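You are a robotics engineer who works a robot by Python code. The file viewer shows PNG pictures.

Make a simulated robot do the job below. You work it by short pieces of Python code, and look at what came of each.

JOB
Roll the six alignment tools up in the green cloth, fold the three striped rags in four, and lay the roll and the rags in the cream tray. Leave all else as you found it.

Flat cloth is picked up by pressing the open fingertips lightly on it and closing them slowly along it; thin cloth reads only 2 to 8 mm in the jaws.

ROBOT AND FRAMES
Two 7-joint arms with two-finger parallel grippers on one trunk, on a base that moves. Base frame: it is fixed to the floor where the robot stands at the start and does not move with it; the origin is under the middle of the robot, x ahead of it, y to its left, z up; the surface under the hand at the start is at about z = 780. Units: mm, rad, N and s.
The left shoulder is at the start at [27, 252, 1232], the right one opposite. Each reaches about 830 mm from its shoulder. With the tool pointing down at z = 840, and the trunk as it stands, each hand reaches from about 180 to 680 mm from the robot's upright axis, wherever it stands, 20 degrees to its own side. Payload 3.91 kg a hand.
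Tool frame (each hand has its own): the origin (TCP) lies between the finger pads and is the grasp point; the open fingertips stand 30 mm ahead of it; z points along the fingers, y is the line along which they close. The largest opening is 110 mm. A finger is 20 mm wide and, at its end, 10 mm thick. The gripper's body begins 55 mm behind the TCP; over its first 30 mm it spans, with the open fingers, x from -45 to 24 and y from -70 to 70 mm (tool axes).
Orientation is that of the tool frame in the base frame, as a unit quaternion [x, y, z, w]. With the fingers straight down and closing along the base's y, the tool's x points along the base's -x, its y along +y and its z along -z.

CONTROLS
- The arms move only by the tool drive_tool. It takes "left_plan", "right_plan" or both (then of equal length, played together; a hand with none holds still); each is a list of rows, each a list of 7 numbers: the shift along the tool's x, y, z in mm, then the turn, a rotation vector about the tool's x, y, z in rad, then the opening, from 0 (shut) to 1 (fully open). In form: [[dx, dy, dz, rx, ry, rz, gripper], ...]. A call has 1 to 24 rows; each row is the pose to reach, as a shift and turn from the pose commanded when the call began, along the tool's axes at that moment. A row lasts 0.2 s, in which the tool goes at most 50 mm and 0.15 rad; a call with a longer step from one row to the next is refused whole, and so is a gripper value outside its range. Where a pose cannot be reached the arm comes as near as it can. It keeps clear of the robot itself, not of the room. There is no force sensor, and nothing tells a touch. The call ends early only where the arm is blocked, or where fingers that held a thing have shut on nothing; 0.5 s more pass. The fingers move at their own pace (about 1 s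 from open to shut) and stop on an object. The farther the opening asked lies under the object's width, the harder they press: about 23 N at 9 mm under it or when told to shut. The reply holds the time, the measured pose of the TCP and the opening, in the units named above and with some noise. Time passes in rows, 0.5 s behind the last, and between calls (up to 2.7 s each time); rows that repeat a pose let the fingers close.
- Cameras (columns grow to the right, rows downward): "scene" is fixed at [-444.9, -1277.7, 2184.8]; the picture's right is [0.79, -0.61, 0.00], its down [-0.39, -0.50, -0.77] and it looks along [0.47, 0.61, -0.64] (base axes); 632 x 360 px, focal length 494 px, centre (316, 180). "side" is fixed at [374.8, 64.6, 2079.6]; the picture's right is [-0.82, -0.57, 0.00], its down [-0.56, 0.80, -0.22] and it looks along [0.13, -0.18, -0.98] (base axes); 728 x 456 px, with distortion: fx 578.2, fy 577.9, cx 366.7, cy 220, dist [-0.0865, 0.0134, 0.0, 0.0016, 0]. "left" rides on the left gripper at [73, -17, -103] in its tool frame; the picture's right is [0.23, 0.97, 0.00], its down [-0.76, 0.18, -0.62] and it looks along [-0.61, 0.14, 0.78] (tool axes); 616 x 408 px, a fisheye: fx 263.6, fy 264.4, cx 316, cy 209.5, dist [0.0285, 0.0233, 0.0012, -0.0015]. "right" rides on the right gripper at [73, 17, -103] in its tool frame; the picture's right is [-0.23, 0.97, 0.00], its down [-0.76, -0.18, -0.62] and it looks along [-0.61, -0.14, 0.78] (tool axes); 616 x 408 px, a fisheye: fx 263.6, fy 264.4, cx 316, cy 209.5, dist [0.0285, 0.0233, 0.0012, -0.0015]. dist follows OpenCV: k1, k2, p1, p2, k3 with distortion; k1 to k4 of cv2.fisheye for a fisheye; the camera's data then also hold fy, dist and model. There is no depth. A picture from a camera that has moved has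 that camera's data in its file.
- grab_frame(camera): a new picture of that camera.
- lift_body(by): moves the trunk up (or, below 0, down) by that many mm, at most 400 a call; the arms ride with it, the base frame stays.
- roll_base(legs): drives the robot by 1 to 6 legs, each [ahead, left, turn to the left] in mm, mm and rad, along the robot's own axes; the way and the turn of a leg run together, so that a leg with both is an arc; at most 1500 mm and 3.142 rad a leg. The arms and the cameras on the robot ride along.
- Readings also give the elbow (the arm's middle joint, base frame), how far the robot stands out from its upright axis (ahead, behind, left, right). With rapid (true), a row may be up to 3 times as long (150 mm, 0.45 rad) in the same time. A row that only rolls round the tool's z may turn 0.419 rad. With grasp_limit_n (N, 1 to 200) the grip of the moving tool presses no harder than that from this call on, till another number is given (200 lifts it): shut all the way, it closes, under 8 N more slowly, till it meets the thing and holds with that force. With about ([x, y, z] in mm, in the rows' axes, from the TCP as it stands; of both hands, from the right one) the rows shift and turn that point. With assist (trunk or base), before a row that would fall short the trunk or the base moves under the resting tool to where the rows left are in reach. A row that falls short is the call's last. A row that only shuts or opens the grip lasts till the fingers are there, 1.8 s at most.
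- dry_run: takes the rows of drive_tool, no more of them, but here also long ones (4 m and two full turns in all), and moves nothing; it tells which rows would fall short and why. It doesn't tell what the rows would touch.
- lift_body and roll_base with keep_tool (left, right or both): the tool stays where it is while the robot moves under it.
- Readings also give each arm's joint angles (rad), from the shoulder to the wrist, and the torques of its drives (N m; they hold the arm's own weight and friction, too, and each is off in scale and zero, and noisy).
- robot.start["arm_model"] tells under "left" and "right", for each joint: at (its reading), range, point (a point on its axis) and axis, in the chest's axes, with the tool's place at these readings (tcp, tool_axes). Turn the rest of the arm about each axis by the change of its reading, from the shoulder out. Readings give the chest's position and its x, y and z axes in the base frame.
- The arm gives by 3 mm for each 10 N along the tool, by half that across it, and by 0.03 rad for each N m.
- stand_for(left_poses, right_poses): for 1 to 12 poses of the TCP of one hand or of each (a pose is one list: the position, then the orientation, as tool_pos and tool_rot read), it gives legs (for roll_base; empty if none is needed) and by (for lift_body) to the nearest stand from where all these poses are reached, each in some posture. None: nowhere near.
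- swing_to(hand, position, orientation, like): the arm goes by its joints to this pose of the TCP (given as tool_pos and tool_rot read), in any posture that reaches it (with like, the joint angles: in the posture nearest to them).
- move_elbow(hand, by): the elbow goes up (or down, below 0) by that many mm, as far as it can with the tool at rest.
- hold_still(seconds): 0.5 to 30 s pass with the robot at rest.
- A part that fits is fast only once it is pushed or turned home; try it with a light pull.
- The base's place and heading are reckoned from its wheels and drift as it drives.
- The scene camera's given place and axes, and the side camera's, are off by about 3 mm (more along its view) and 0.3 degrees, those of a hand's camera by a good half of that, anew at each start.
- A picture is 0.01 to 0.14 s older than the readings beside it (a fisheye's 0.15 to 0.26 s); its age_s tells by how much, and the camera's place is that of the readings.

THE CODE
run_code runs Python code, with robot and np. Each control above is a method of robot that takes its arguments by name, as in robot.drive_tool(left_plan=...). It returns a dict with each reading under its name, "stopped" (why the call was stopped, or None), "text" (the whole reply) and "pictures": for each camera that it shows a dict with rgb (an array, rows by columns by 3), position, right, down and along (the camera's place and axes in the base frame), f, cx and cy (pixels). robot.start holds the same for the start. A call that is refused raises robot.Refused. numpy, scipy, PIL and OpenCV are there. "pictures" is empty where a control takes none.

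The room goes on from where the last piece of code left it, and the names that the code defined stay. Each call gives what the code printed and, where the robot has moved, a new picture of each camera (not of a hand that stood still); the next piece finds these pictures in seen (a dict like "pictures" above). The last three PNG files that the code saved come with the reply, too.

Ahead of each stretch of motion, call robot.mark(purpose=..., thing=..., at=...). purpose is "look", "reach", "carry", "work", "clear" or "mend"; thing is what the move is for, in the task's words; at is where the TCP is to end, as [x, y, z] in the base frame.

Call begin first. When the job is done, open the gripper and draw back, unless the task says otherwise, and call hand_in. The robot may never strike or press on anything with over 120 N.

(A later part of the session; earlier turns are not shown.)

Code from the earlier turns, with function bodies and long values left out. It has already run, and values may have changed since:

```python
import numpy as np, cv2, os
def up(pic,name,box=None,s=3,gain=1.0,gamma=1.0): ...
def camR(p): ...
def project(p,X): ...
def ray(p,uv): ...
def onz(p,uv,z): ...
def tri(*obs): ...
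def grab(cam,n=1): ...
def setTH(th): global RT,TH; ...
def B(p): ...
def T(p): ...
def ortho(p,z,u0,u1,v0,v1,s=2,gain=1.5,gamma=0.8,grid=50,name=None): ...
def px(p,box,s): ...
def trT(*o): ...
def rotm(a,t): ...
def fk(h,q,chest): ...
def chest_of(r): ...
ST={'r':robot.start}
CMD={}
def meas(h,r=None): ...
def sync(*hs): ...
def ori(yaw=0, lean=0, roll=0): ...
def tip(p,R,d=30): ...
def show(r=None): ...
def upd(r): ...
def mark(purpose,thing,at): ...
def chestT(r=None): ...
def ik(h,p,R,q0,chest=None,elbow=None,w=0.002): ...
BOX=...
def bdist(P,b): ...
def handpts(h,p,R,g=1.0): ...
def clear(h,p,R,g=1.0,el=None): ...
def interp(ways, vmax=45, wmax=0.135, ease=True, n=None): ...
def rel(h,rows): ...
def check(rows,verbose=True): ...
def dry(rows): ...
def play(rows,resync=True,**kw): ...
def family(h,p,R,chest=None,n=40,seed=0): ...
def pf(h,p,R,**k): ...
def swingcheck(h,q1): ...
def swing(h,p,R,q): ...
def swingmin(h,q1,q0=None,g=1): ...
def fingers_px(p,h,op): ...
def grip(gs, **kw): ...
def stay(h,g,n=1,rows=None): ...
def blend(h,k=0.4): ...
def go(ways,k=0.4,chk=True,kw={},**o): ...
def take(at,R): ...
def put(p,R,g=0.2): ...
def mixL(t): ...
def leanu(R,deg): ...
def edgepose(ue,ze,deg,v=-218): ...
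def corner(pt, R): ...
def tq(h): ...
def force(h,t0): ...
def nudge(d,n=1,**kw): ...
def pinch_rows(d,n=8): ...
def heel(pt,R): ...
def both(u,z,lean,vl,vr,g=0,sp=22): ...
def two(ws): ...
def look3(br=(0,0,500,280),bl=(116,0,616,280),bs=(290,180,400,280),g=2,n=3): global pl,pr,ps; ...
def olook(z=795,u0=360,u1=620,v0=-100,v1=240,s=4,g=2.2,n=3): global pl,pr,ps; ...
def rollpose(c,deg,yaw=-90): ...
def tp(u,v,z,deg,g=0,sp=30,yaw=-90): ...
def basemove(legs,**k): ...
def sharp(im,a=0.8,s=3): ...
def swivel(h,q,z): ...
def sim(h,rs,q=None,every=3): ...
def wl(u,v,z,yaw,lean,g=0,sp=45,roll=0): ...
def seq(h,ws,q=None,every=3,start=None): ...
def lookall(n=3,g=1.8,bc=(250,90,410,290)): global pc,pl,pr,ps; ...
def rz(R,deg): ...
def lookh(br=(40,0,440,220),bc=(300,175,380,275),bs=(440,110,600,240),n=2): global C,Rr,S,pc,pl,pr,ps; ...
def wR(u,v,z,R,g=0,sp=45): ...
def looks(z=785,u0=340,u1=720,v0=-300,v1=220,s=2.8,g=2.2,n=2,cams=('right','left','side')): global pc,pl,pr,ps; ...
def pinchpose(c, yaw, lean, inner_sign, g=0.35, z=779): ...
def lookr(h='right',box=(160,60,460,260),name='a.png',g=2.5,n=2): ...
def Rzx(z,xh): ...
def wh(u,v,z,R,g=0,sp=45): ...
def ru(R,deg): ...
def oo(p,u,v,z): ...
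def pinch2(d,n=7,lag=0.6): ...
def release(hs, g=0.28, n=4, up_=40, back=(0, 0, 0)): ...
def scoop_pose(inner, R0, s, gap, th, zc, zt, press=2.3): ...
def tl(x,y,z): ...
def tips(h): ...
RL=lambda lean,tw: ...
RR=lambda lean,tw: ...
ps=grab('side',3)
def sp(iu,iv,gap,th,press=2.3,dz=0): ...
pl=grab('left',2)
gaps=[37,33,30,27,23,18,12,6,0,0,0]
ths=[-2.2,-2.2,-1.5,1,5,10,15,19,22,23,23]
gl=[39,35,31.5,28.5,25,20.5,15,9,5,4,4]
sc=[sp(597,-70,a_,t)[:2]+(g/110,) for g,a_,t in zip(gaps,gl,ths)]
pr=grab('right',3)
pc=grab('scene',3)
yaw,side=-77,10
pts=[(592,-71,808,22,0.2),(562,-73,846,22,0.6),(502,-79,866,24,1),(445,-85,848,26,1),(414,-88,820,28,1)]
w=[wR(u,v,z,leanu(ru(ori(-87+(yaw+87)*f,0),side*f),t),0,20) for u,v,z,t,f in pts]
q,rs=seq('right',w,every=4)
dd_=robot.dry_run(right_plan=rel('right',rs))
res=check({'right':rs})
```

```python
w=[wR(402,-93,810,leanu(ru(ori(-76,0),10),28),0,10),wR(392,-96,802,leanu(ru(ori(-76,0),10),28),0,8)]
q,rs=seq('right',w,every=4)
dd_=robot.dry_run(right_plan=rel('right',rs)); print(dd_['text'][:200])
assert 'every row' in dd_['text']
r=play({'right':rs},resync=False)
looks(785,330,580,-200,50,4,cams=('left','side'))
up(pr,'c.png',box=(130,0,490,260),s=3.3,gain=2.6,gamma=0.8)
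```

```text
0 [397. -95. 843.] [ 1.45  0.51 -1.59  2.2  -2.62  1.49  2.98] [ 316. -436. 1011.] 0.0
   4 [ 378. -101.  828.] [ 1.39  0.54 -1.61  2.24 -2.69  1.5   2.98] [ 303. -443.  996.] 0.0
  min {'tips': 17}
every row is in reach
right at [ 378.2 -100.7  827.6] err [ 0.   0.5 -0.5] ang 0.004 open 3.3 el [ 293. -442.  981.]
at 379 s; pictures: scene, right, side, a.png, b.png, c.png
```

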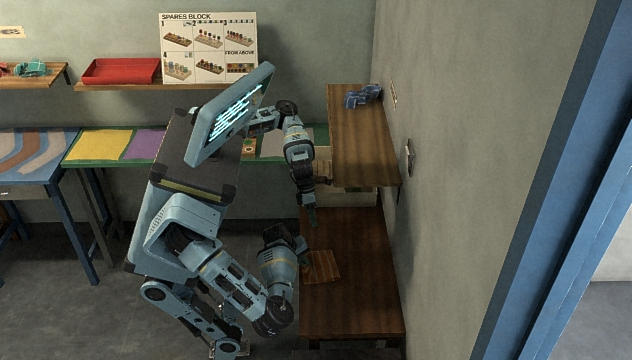

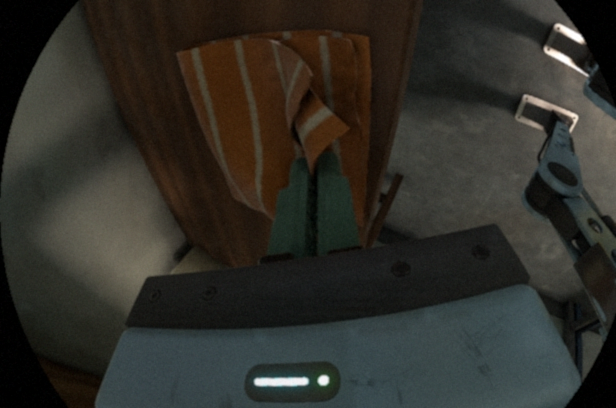

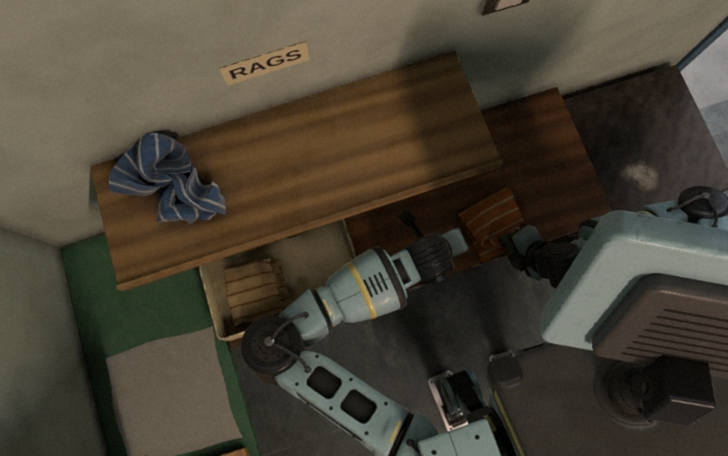

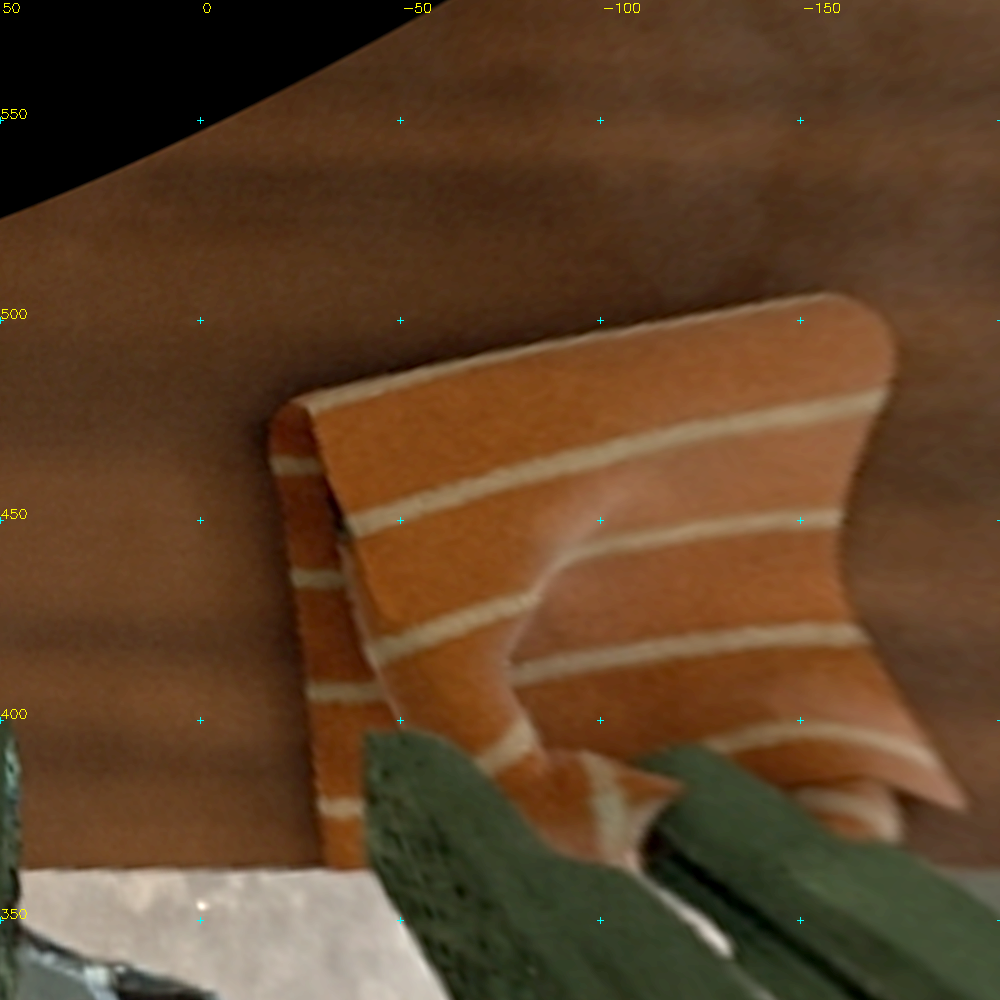

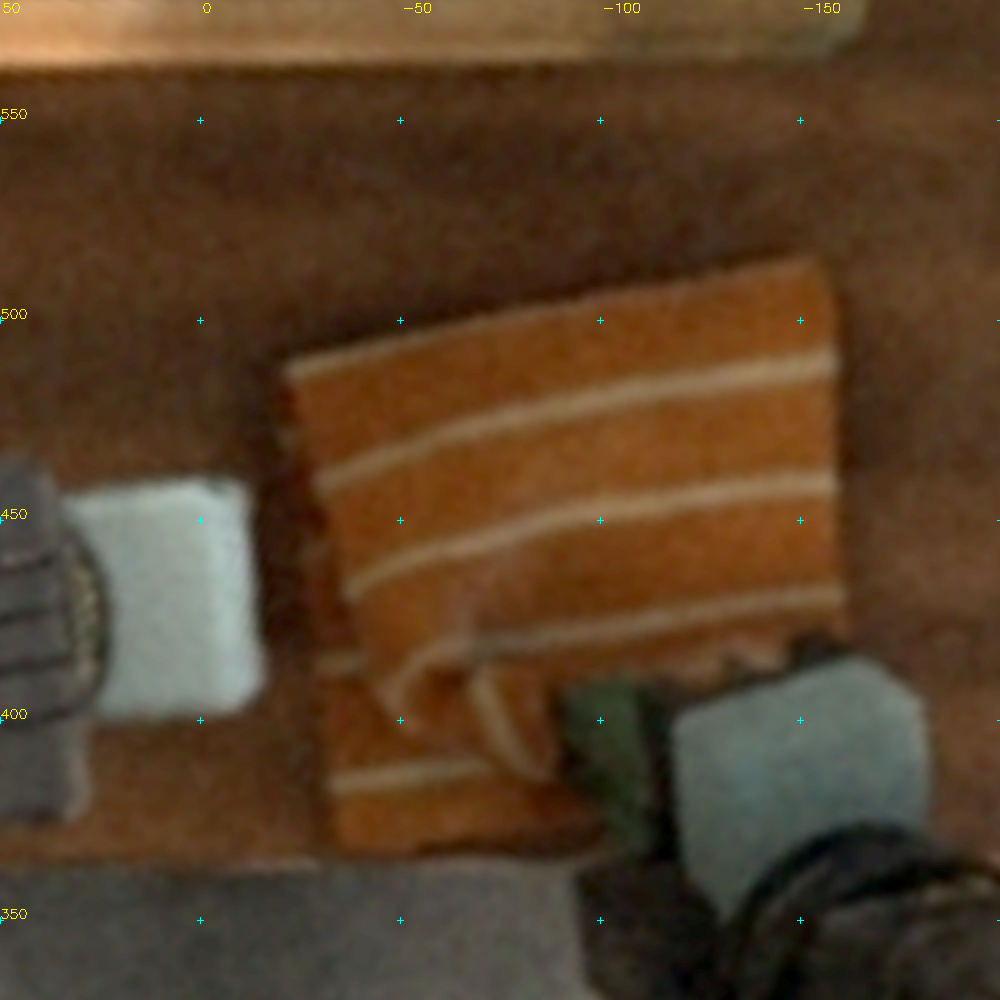

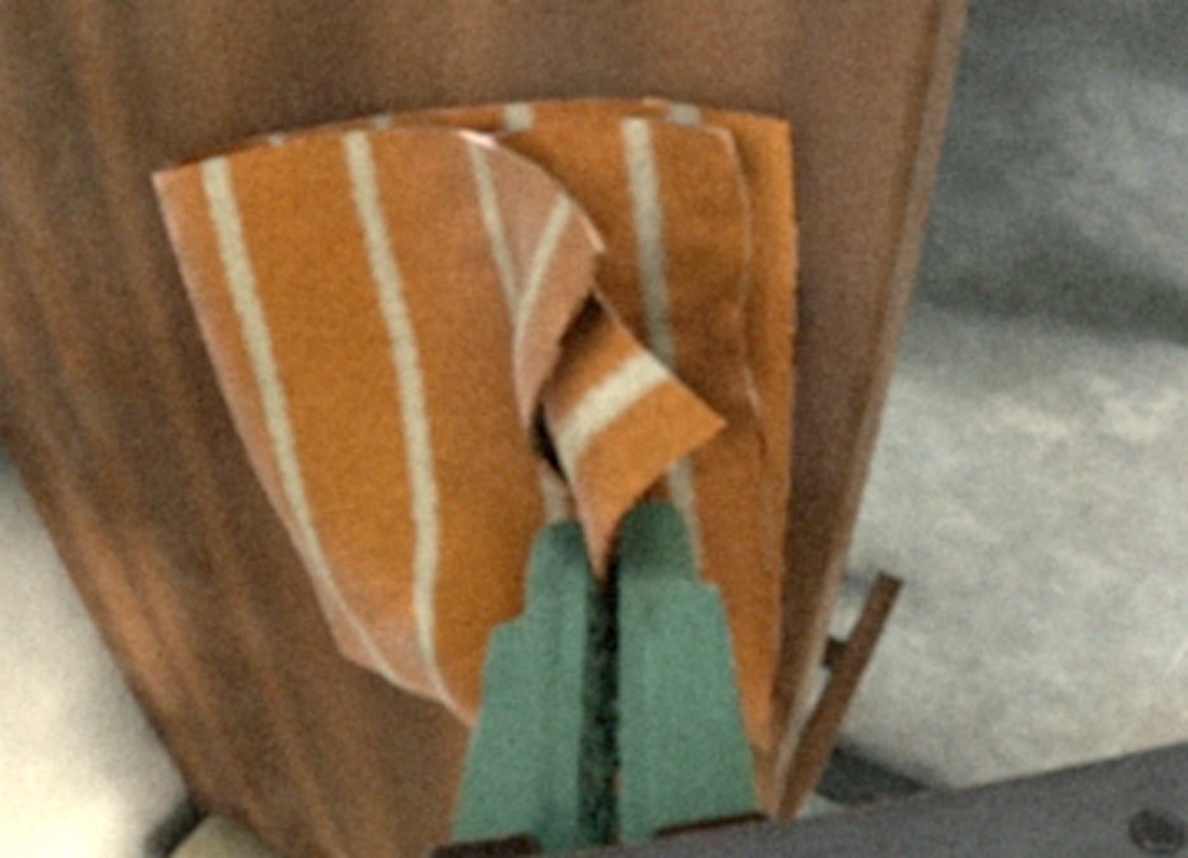

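```python
mark('clear','orange striped rag',(350,-170,900))
t0=tips('right')
spec=[((-2,0,0),-76,10,28,0.08),((-6,0,0),-76,10,27,0.15),((-14,0,1),-75,10,25,0.19),((-28,-1,3),-73,10,22,0.2),((-42,-5,12),-70,11,18,0.22),((-46,-22,35),-64,13,15,0.25),((-36,-55,62),-57,15,14,0.28),((-20,-95,85),-50,17,14,0.3),((-10,-125,98),-44,18,14,0.3),((-6,-135,102),-41,18,14,0.3)]
rs=[wR(*(t0+d_),leanu(ru(ori(y,0),s_),t),g)[:3] for d_,y,s_,t,g in spec]
sim('right',rs)
dd_=robot.dry_run(right_plan=rel('right',rs)); print(dd_['text'][:200])
assert 'every row' in dd_['text']
r=play({'right':rs})
looks(787,330,580,-200,50,4,cams=('left','side','right'))
```

```text
0 [ 376. -101.  828.] [ 1.32  0.54 -1.54  2.24 -2.72  1.53  2.93] [ 292. -443.  981.] 0.0
   3 [ 353. -102.  832.] [ 1.33  0.54 -1.53  2.28 -2.59  1.56  2.9 ] [ 294. -443.  984.] 0.0
   6 [ 349. -159.  892.] [ 1.46  0.79 -1.41  2.42 -2.21  1.43  2.54] [ 277. -514. 1044.] 0.0
   9 [ 379. -240.  932.] [ 1.55  1.11 -1.32  2.41 -1.94  1.24  1.96] [ 215. -583. 1100.] 0.0
  min {'tips': 13}
every row is in reach
right at [ 379.  -240.1  932.2] err [-0.1  0.2  0.5] ang 0.005 open 33.3 el [ 215. -583. 1101.]
at 382 s; pictures: scene, right, side, a.png, b.png, c.png
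```

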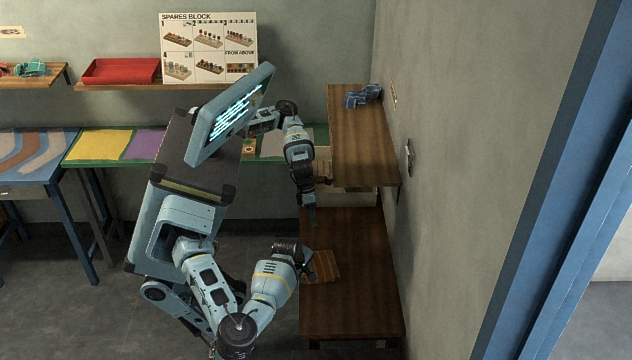

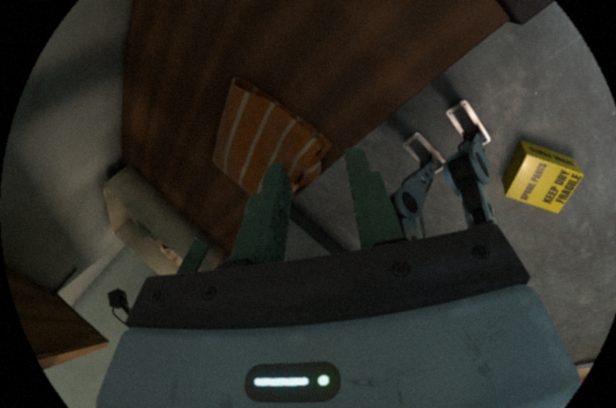

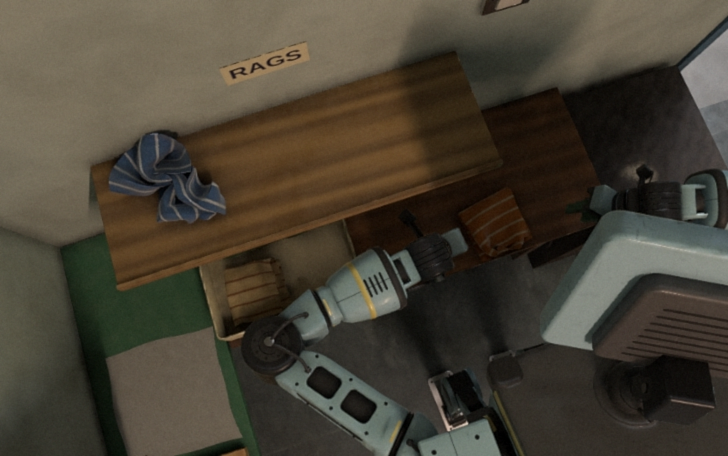

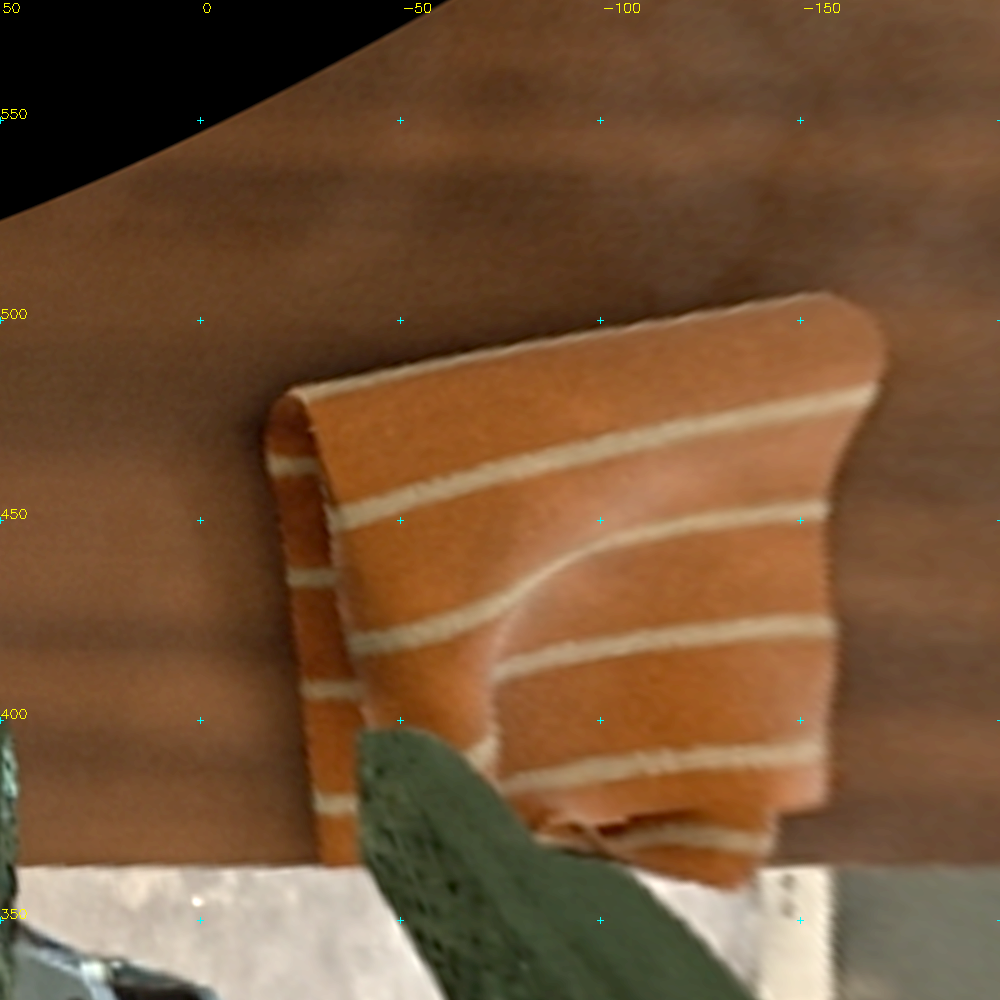

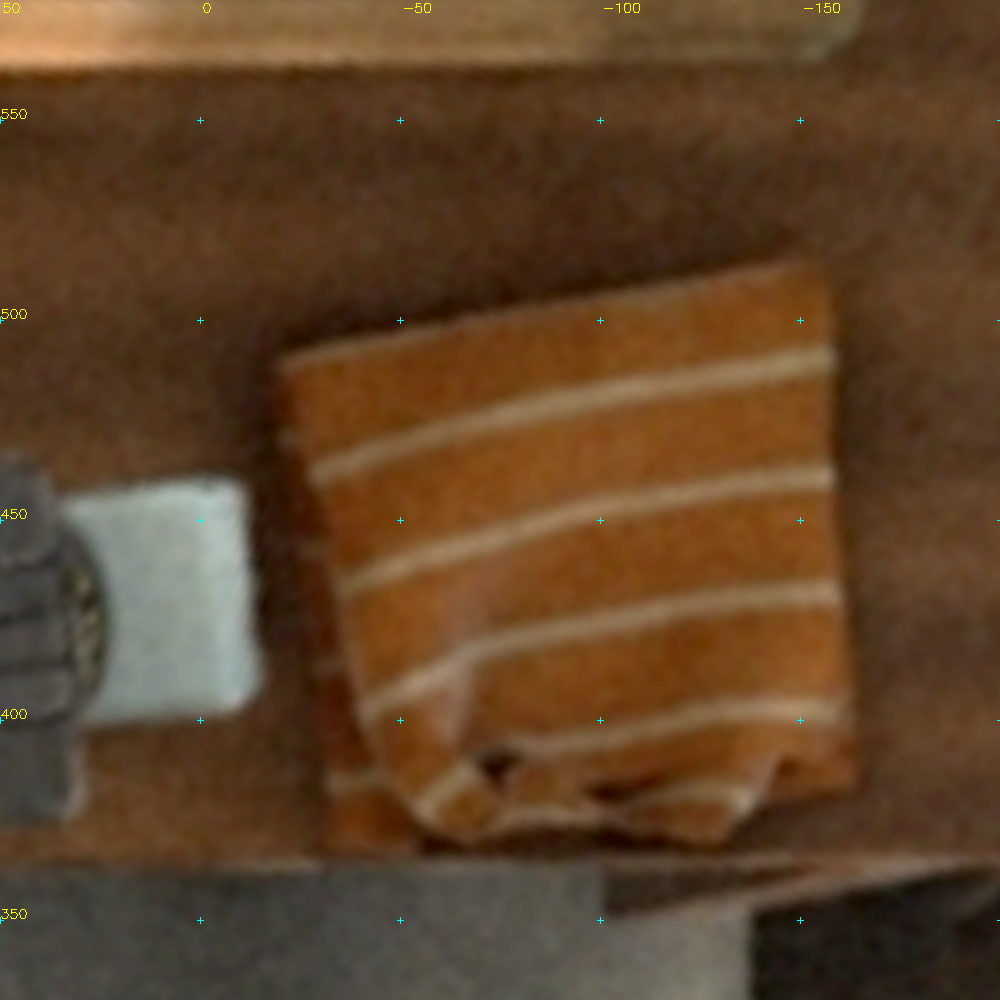

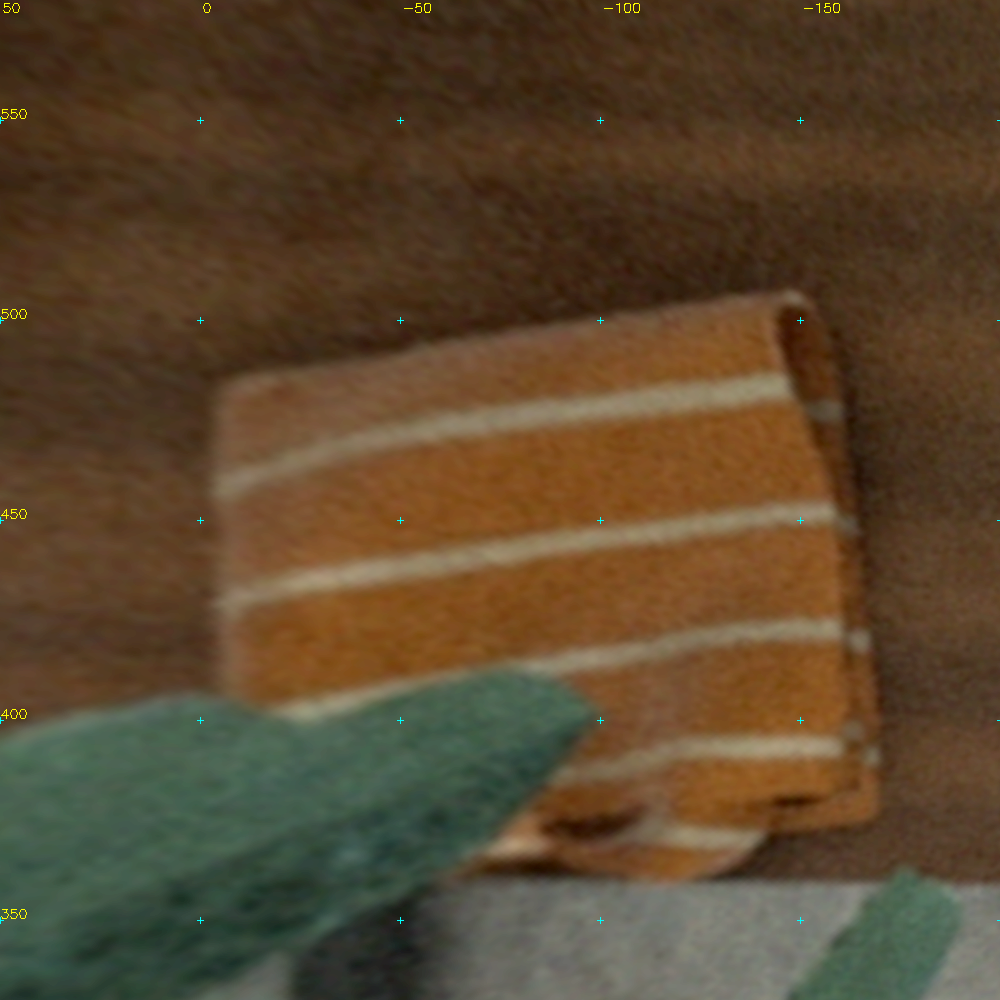

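```python
R0=ori(-79,0); inner=(461.5,-92)
s0=scoop_pose(inner,R0,1,47,-2.8,782,779.3,press=2.0)
wl_=[wR(455,-35,850,ru(ori(-38,4),-10),0.43,35),(s0[0]+[0,0,36],s0[1],s0[2],25)]
q,rs=seq('left',wl_)
gaps=[43,39,35,31,27,23,18,12,6,0,0,0]; gl=[45,41,37,33,29,25,20.5,15,10,7,6,6]; ths=[-2.8,-2.8,-2.2,-1,2,5,8,11,13,14,14,14]
sc=[scoop_pose(inner,R0,1,a_,t,782,779.3,press=2)[:2]+(g/110,) for g,a_,t in zip(gaps,gl,ths)]
q=sim('left',[s0]+sc,q=q)
mark('reach','folded orange rag',s0[0])
r=go({'left':wl_})
looks(790,330,580,-200,50,4,cams=('left','right'))
up(pl,'c.png',box=(100,20,520,340),s=2.8,gain=2,gamma=0.8)
```

```text
0 [414.  51. 897.] [ 1.81  0.75 -1.69  2.17 -1.94  1.1   1.52] [ 317.  410. 1118.] 0.0
   3 [437.   5. 889.] [ 1.85  0.55 -1.72  1.98 -1.83  1.13  1.12] [ 353.  354. 1123.] 0.0
   6 [456. -34. 877.] [ 1.87  0.37 -1.74  1.77 -1.74  1.17  0.73] [ 375.  299. 1125.] 0.0
   9 [473. -66. 862.] [ 1.86  0.2  -1.76  1.54 -1.66  1.24  0.29] [ 386.  243. 1121.] 0.0
   12 [486. -87. 845.] [ 1.84  0.05 -1.79  1.32 -1.6   1.32 -0.09] [ 386.  192. 1114.] 0.0
  min {'shelf': 6, 'lip': 6, 'tips': 33}
   0 [486. -87. 809.] [ 1.79  0.03 -1.82  1.26 -1.64  1.27 -0.12] [ 382.  186. 1093.] 0.0
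   3 [481. -88. 809.] [ 1.79  0.03 -1.83  1.29 -1.65  1.27 -0.09] [ 382.  187. 1094.] 0.0
   6 [471. -90. 812.] [ 1.82  0.04 -1.88  1.42 -1.78  1.25  0.08] [ 384.  189. 1104.] 0.0
   9 [460. -92. 813.] [ 1.85  0.02 -1.93  1.53 -1.94  1.26  0.26] [ 385.  185. 1111.] 0.0
   12 [457. -93. 812.] [ 1.85  0.02 -1.94  1.55 -1.96  1.26  0.29] [ 385.  184. 1112.] 0.0
  min {'shelf': 27, 'lip': 27, 'tips': -3}
left 13 rows ikerr 0.0 {'shelf': 6, 'lip': 6, 'tips': 33} q [ 1.84  0.05 -1.79  1.32 -1.6   1.32 -0.09] el [ 386.  192. 1114.]
STOPPED: stopped in row 13 (left hand): the arm was blocked; the commanded pose is now the measured one
Traceback (most recent call last):
  File "code189", line 9, in <module>
    r=go({'left':wl_})
  File "code23", line 10, in go
    r=play(rows,resync=False,**kw)
  File "code6", line 115, in play
    sync(*rows); raise RuntimeError('stopped: '+r['text'][:600])
                 ^^^^^^^^^^^^^^^^^^^^^^^^^^^^^^^^^^^^^^^^^^^^^^^
RuntimeError: stopped: time_s: 384.5
left_tool_pos: [338.3, -350.5, 851.8]
left_tool_rot: [-0.589, 0.807, 0.01, -0.031]
left_opening: 47.9
left_joint angles: [1.852, 0.11, -1.777, 1.407, -1.618, 1.292, 0.072]
left_joint torques: [20.03, -0.77, 7.78, 0.32, -0.11, -0.24, 0.09]
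left_elbow: [437.0, -60.9, 1117.0]
right_tool_pos: [160.9, -418.4, 931.7]
right_tool_rot: [0.776, -0.599, 0.114, -0.161]
right_opening: 33.3
right_joint angles: [1.55, 1.11, -1.323, 2.407, -1.937, 1.239, 1.96]
right_joint torques: [10.62, 5.53, 6.43, 1.3, -0.39, -0.35, -0.02]
right_elbow: [-175.9, -595.9, 1100.1]
left joints allow a turn about t
at 385 s; pictures: scene, left, side
```

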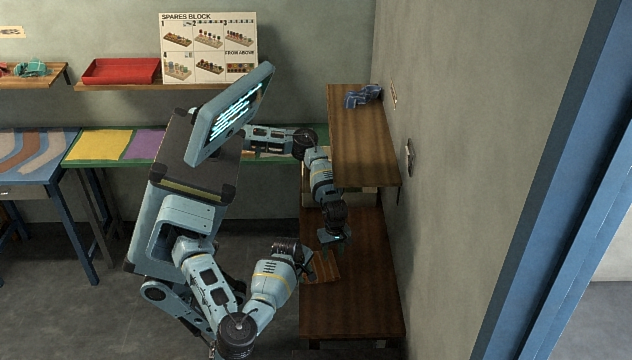

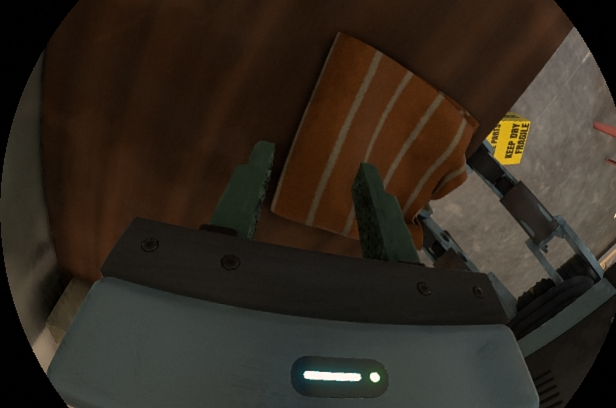

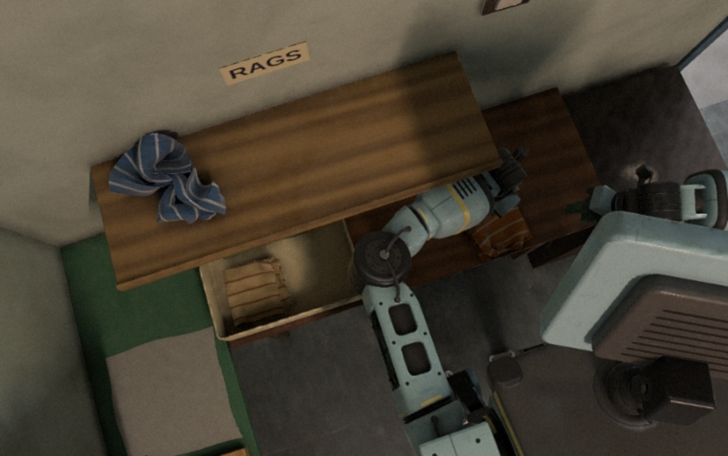

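```python
sync('left'); show()
print(ST['r']['text'][-420:])
p0,Rc=CMD['left']
rows=interp({'left':[(np.array([481,-83,826.]),s0[1],s0[2],14)]})
sim('left',rows['left'],every=1)
looks(790,330,580,-200,50,4,cams=('left',))
up(ps,'b.png',box=(380,140,540,280),s=7,gain=2,gamma=0.8)
up(pc,'c.png',box=(285,125,385,255),s=8,gain=2,gamma=0.8)
```

```text
left tcp [480.7 -79.1 851.8] z [-0.04 -0.05 -1.  ] x [ 0.32 -0.94  0.04] open 47.9 elbow [ 387.  212. 1117.] q [ 1.85  0.11 -1.78  1.41 -1.62  1.29  0.07]
right tcp [ 378.9 -239.5  931.7] z [ 0.23  0.31 -0.92] x [ 0.78 -0.62 -0.02] open 33.3 elbow [ 215. -583. 1100.] q [ 1.55  1.11 -1.32  2.41 -1.94  1.24  1.96]
t 384.5 stopped stopped in row 13 (left hand): the arm was blocked; the commanded pose is now the measured one chest [  37.  -45. 1175.]

left joints allow a turn about the tool's z of: [2.967, -2.967]
trunk travel left (down, up): [-428.0, 87.0]
robot x, y, heading: [-28.4, -37.1, -0.644]
stands out: [550.0, 280.0, 330.0, 600.0]
chest position: [3.0, -58.4, 1175.1]
chest axes: [[0.7325, -0.5493, -0.402], [0.5998, 0.8001, -0.0003], [0.3218, -0.2409, 0.9156]]
stopped in row 13 (left hand): the arm was blocked; the commanded pose is now the measured one
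   0 [481. -81. 839.] [ 1.83  0.08 -1.79  1.37 -1.62  1.29 -0.01] [ 386.  204. 1110.] 0.0
   1 [481. -83. 826.] [ 1.82  0.06 -1.81  1.32 -1.63  1.29 -0.09] [ 384.  195. 1104.] 0.0
  min {'shelf': 12, 'lip': 12, 'tips': 14}
at 385 s; pictures: a.png, b.png, c.png
```

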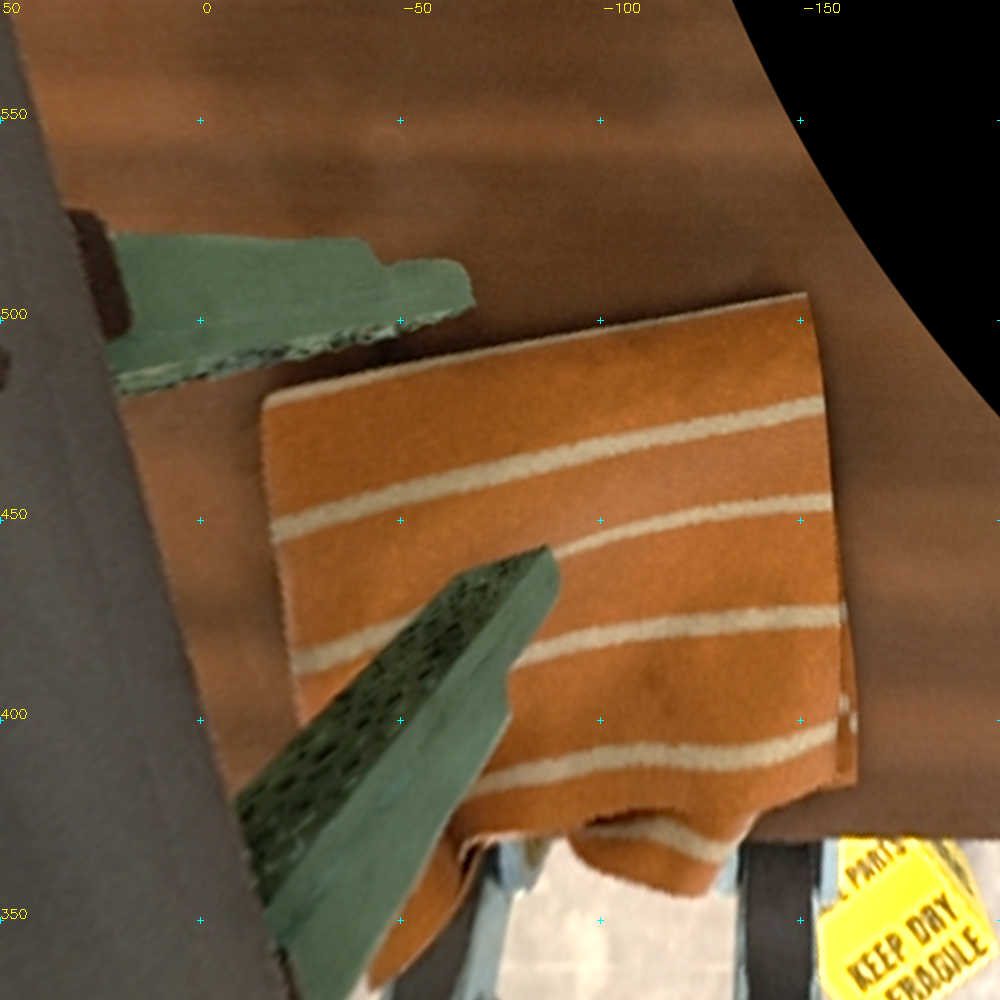

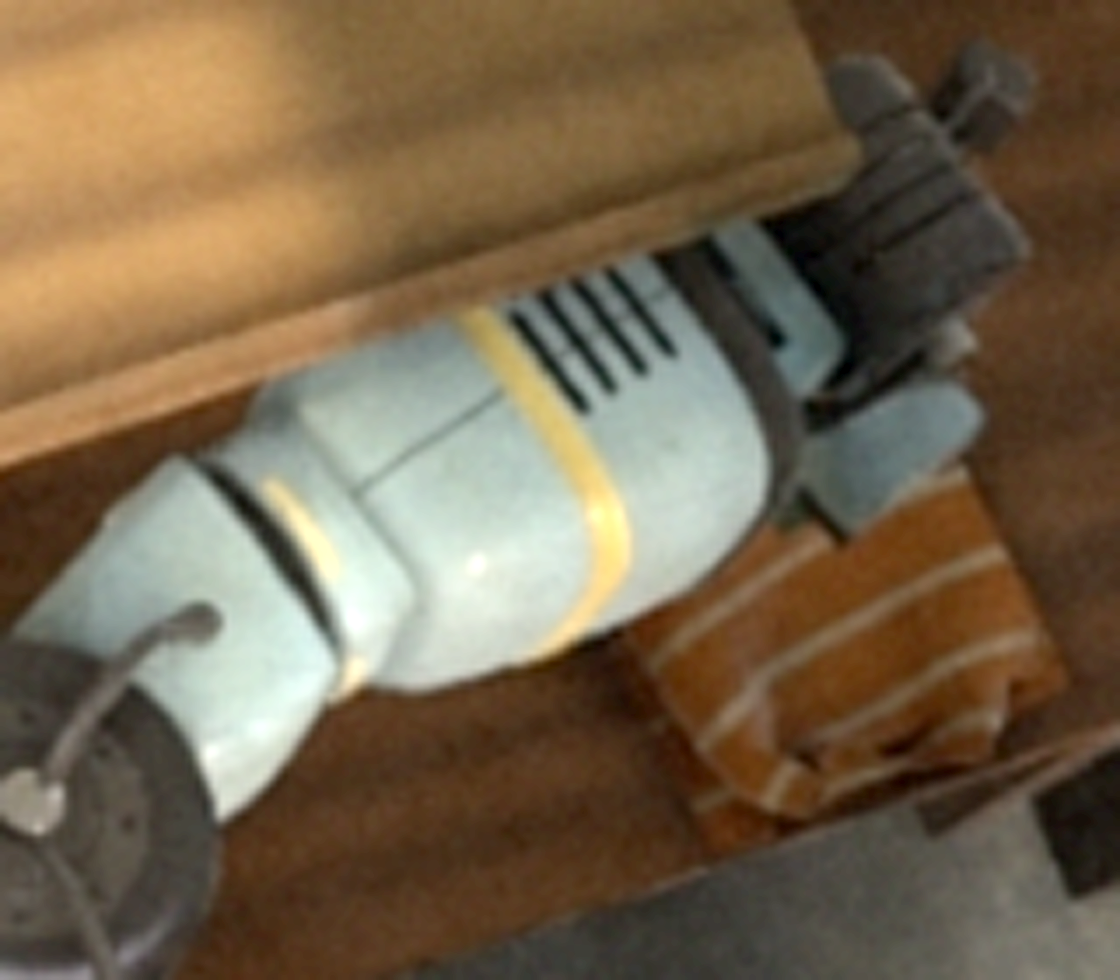

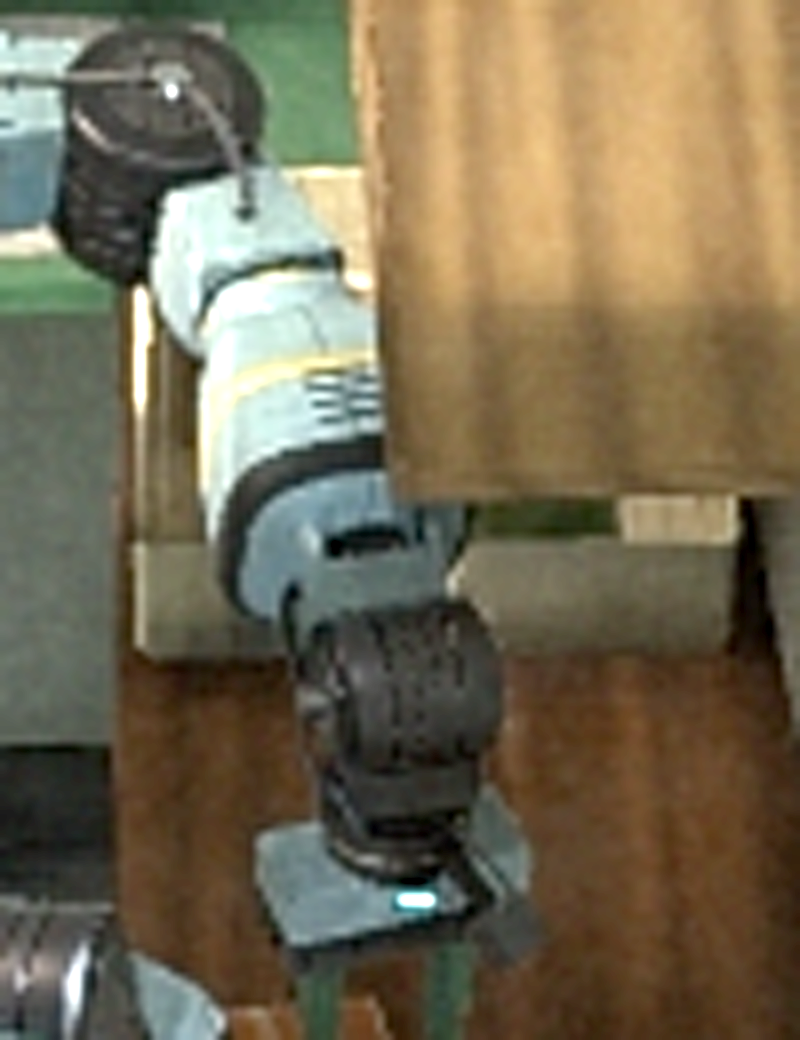

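```python
def clear(h,p,R,g=1.0,el=None):
    P,r,n=handpts(h,p,R,g); out={}
    if el is not None:
        w=p-190*R[:,2]; F=np.array([w+(el-w)*t for t in np.linspace(0.1,1,10)]); P=np.r_[F,P]; r=np.r_[[48,62,70,70,68,62,60,60,62,62],r]; n+=10
    for k,b in BOX.items():
        d=bdist(P,b)-r
        out[k]=d[:n].min() if k=='table' else d.min()
    out['tips']=(bdist(P[n:],BOX['table'])).min()
    return out
print('now',clear('left',*CMD['left'],0.43,T(ST['r']['left_elbow']))['shelf'])
mark('mend','folded orange rag',s0[0])
r=upd(robot.move_elbow(hand='left',by=-70)); print(r['stopped']); sync('left'); show()
inner=(460.5,-91)
s0=scoop_pose(inner,R0,1,47,-2.8,782,779.3,press=2.0)
sc=[scoop_pose(inner,R0,1,a_,t,782,779.3,press=2)[:2]+(g/110,) for g,a_,t in zip(gaps,gl,ths)]
rows=interp({'left':[(s0[0]+[0,0,10],s0[1],s0[2],18),(s0[0],s0[1],s0[2],8)]})['left']+sc
res=check({'left':rows})
```

```text
now -15.529219639122381
None
left tcp [480.8 -78.8 851.9] z [-0.04 -0.06 -1.  ] x [ 0.33 -0.94  0.04] open 47.9 elbow [ 370.  217. 1052.] q [ 1.62  0.12 -1.46  1.41 -1.88  1.53  0.03]
right tcp [ 378.8 -239.6  931.5] z [ 0.23  0.31 -0.92] x [ 0.78 -0.62 -0.02] open 33.3 elbow [ 215. -583. 1100.] q [ 1.55  1.11 -1.32  2.41 -1.94  1.24  1.96]
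t 385.8 stopped None chest [  37.  -45. 1175.]
left 17 rows ikerr 0.0 {'shelf': 10, 'lip': 10, 'tips': -3} q [ 1.6   0.08 -1.65  1.55 -2.19  1.5   0.16] el [ 366.  202. 1040.]
at 386 s; pictures: scene, side
```

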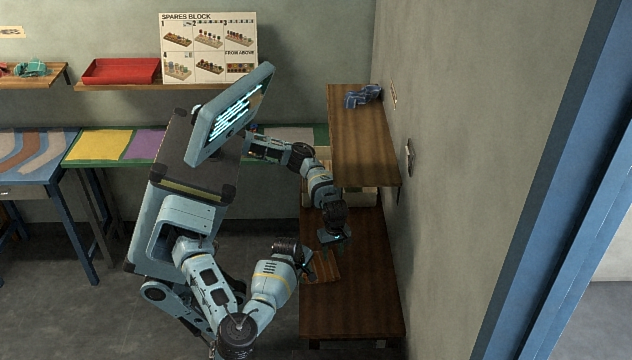

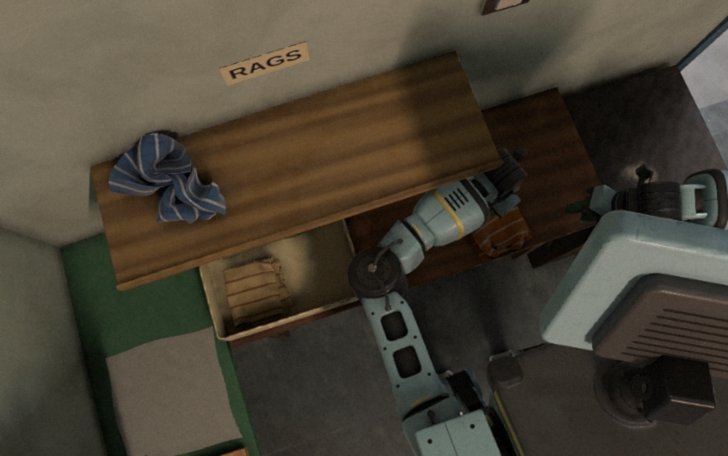

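```python
mark('reach','folded orange rag',sc[-1][0])
r=play({'left':rows},resync=False)
looks(790,330,580,-200,50,4,cams=('right',))
up(pl,'c.png',box=(100,20,520,340),s=2.8,gain=2,gamma=0.8)
Rl=leanu(ori(0,0),13)
carry=[wR(456,-92,805,leanu(ori(-76,0),14),0,14),wR(440,-92,850,leanu(ori(-62,0),15),0,25),wR(432,-70,895,leanu(ru(ori(-35,0),-8),15),0,30),wR(440,0,912,leanu(ru(ori(-8,0),-22),15),0,40),wR(455,130,912,leanu(ru(ori(0,0),-34),15),0,40)]
q,rs=seq('left',carry)
c2=[wR(460,215,898,leanu(ru(ori(0,0),-42),14),0,30),wR(462,285,876,leanu(ru(ori(0,0),-48),12),0,25),wR(463,345,863,leanu(ru(ori(0,0),-48),10),0,20),wR(464,372,832,leanu(ru(ori(0,0),-42),9),0,18),wR(464,368,803,leanu(ru(ori(0,0),-38),8),0,14)]
q,_=seq('left',c2,q=q,start=rs[-1])
```

```text
left at [457.3 -92.  815. ] err [ 1.1 -0.2  2.7] ang 0.006 open 11.7 el [ 367.  202. 1043.]
   0 [455. -92. 817.] [ 1.61  0.09 -1.64  1.57 -2.19  1.49  0.17] [ 366.  206. 1042.] 0.0
   3 [433. -92. 876.] [ 1.63  0.12 -1.54  1.75 -2.18  1.63  0.5 ] [ 370.  216. 1053.] 0.0
   6 [425. -75. 917.] [ 1.6   0.21 -1.39  1.91 -2.18  1.69  0.85] [ 365.  247. 1046.] 0.0
   9 [427. -35. 934.] [ 1.49  0.39 -1.23  2.06 -2.16  1.62  1.11] [ 342.  306. 1025.] 0.0
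   12 [436.  42. 939.] [ 1.33  0.69 -1.03  2.18 -2.05  1.4   1.14] [ 283.  398. 1014.] 0.0
   15 [449. 147. 936.] [ 1.17  1.03 -0.85  2.13 -1.73  1.14  0.82] [ 203.  479. 1041.] 0.0
  min {'shelf': 28, 'lip': 28, 'tips': 6}
   0 [450. 162. 934.] [ 1.14  1.07 -0.83  2.11 -1.67  1.1   0.75] [ 192.  487. 1046.] 0.0
   3 [455. 243. 917.] [ 0.98  1.22 -0.72  1.92 -1.29  1.02  0.29] [ 147.  512. 1067.] 0.0
   6 [458. 309. 895.] [ 0.88  1.25 -0.66  1.68 -1.04  1.12 -0.04] [ 134.  516. 1068.] 0.0
   9 [459. 365. 884.] [ 0.88  1.25 -0.65  1.5  -0.99  1.25 -0.18] [ 134.  516. 1068.] 0.0
   12 [461. 392. 846.] [ 0.9   1.22 -0.69  1.43 -1.11  1.24 -0.18] [ 139.  513. 1062.] 0.0
   14 [461. 386. 826.] [ 0.9   1.2  -0.72  1.44 -1.18  1.2  -0.15] [ 142.  510. 1055.] 0.0
  min {'shelf': 27, 'table': 40, 'trayR': 25, 'trayF': 30, 'lshelf': 49, 'lip': 27, 'tips': 16}
at 389 s; pictures: scene, left, side, a.png, c.png
```

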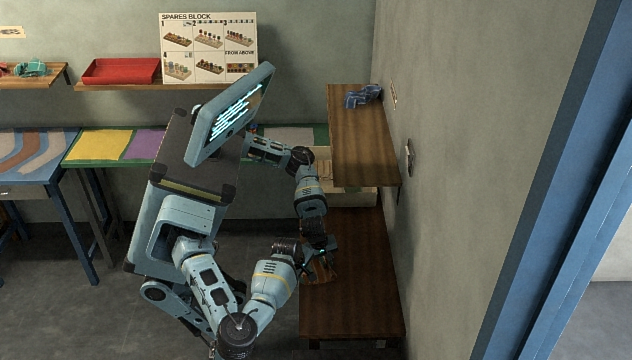

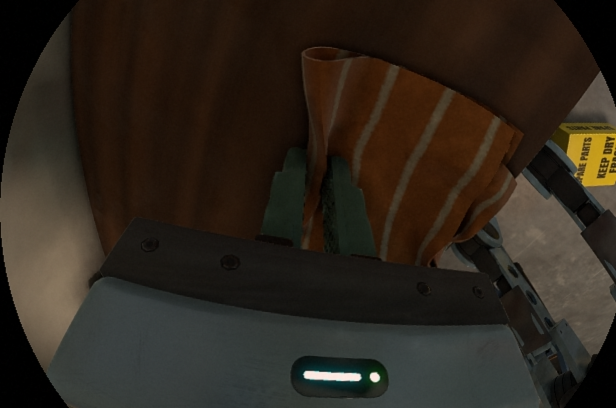

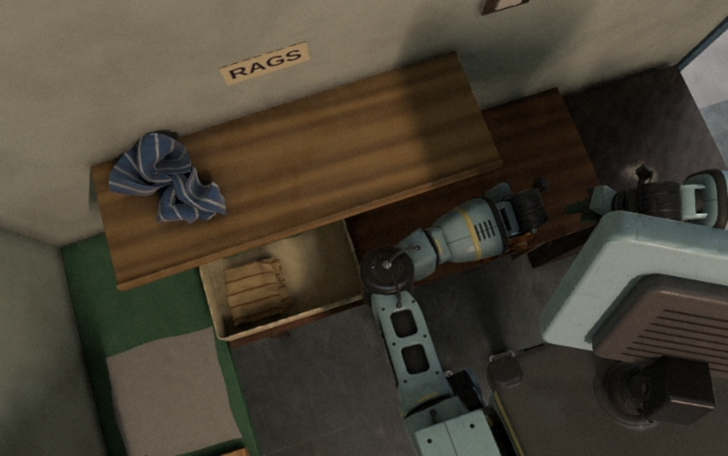

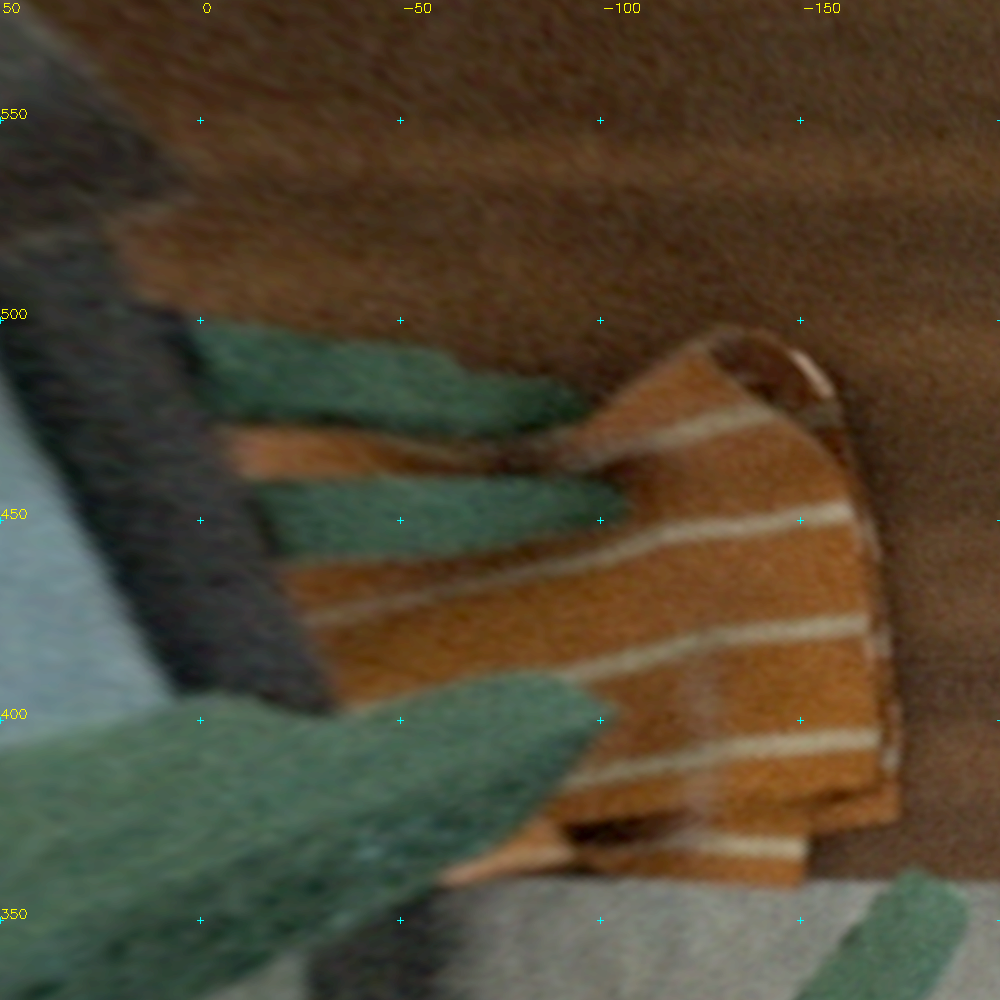

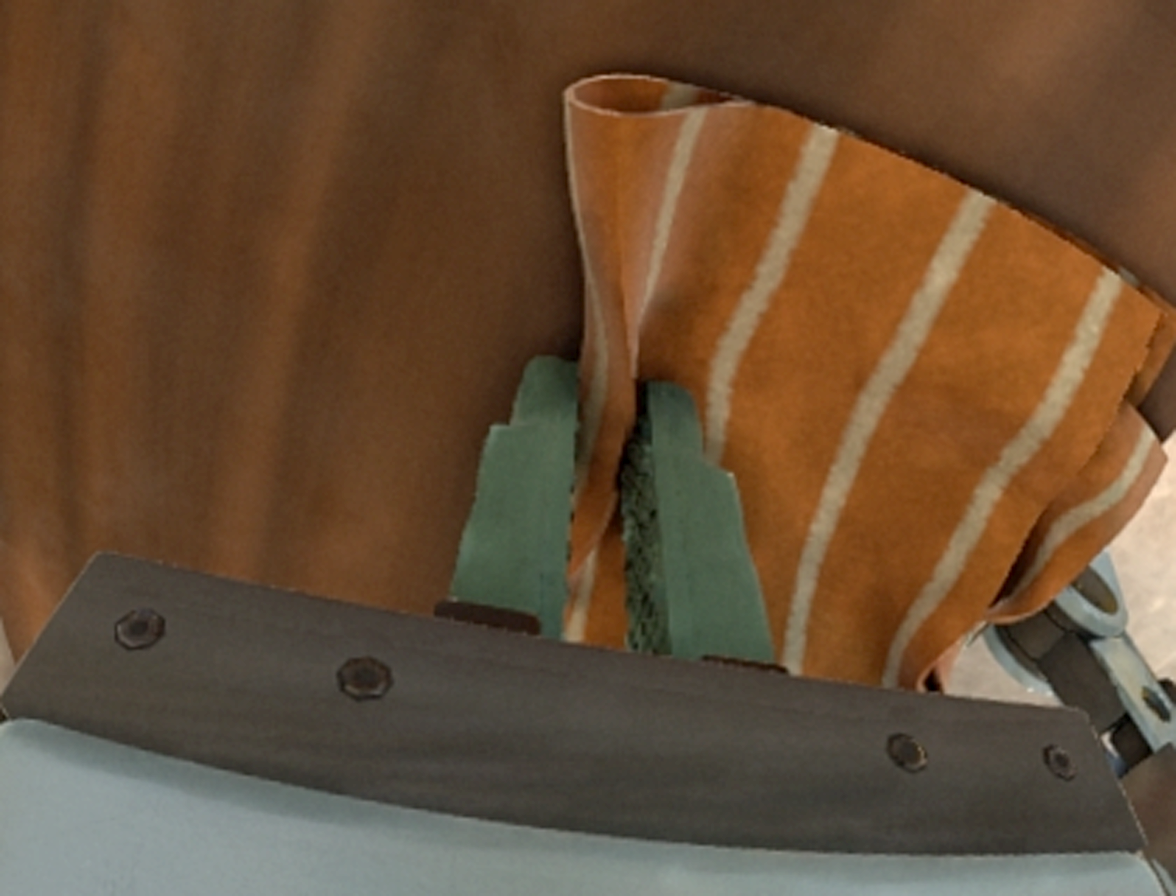

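```python
carry=[wR(462,-91,802,leanu(ori(-77,0),14),0,12),wR(448,-88,848,leanu(ori(-64,0),15),0,24),wR(438,-62,895,leanu(ru(ori(-36,0),-8),15),0,30),wR(444,10,915,leanu(ru(ori(-6,0),-22),14),0,38)]
rows=interp({'left':carry}); res=check(rows)
dd_=robot.dry_run(left_plan=rel('left',rows['left'])); print(dd_['text'][:200])
assert 'every row' in dd_['text'] and res['left']['shelf']>10
mark('carry','folded orange rag',(461,386,826))
r=play(rows,resync=False)
pl=grab('left',1); pr=grab('right',2); pc=grab('scene',2)
up(pl,'a.png',box=(100,20,520,340),s=2.8,gain=2,gamma=0.8)
up(pr,'b.png',box=(60,100,330,340),s=4,gain=2.5,gamma=0.8)
up(pc,'c.png',box=(270,180,390,290),s=8,gain=2.2,gamma=0.8)
```

```text
left 13 rows ikerr 0.0 {'shelf': 28, 'lip': 28, 'tips': 5} q [ 1.4   0.6  -1.08  2.14 -2.07  1.49  1.19] el [ 305.  372. 1018.]
every row is in reach
left at [437.6  21.6 942.6] err [0.3 0.4 0.6] ang 0.006 open 11.0 el [ 306.  371. 1018.]
at 393 s; pictures: scene, left, side, a.png, b.png, c.png
```

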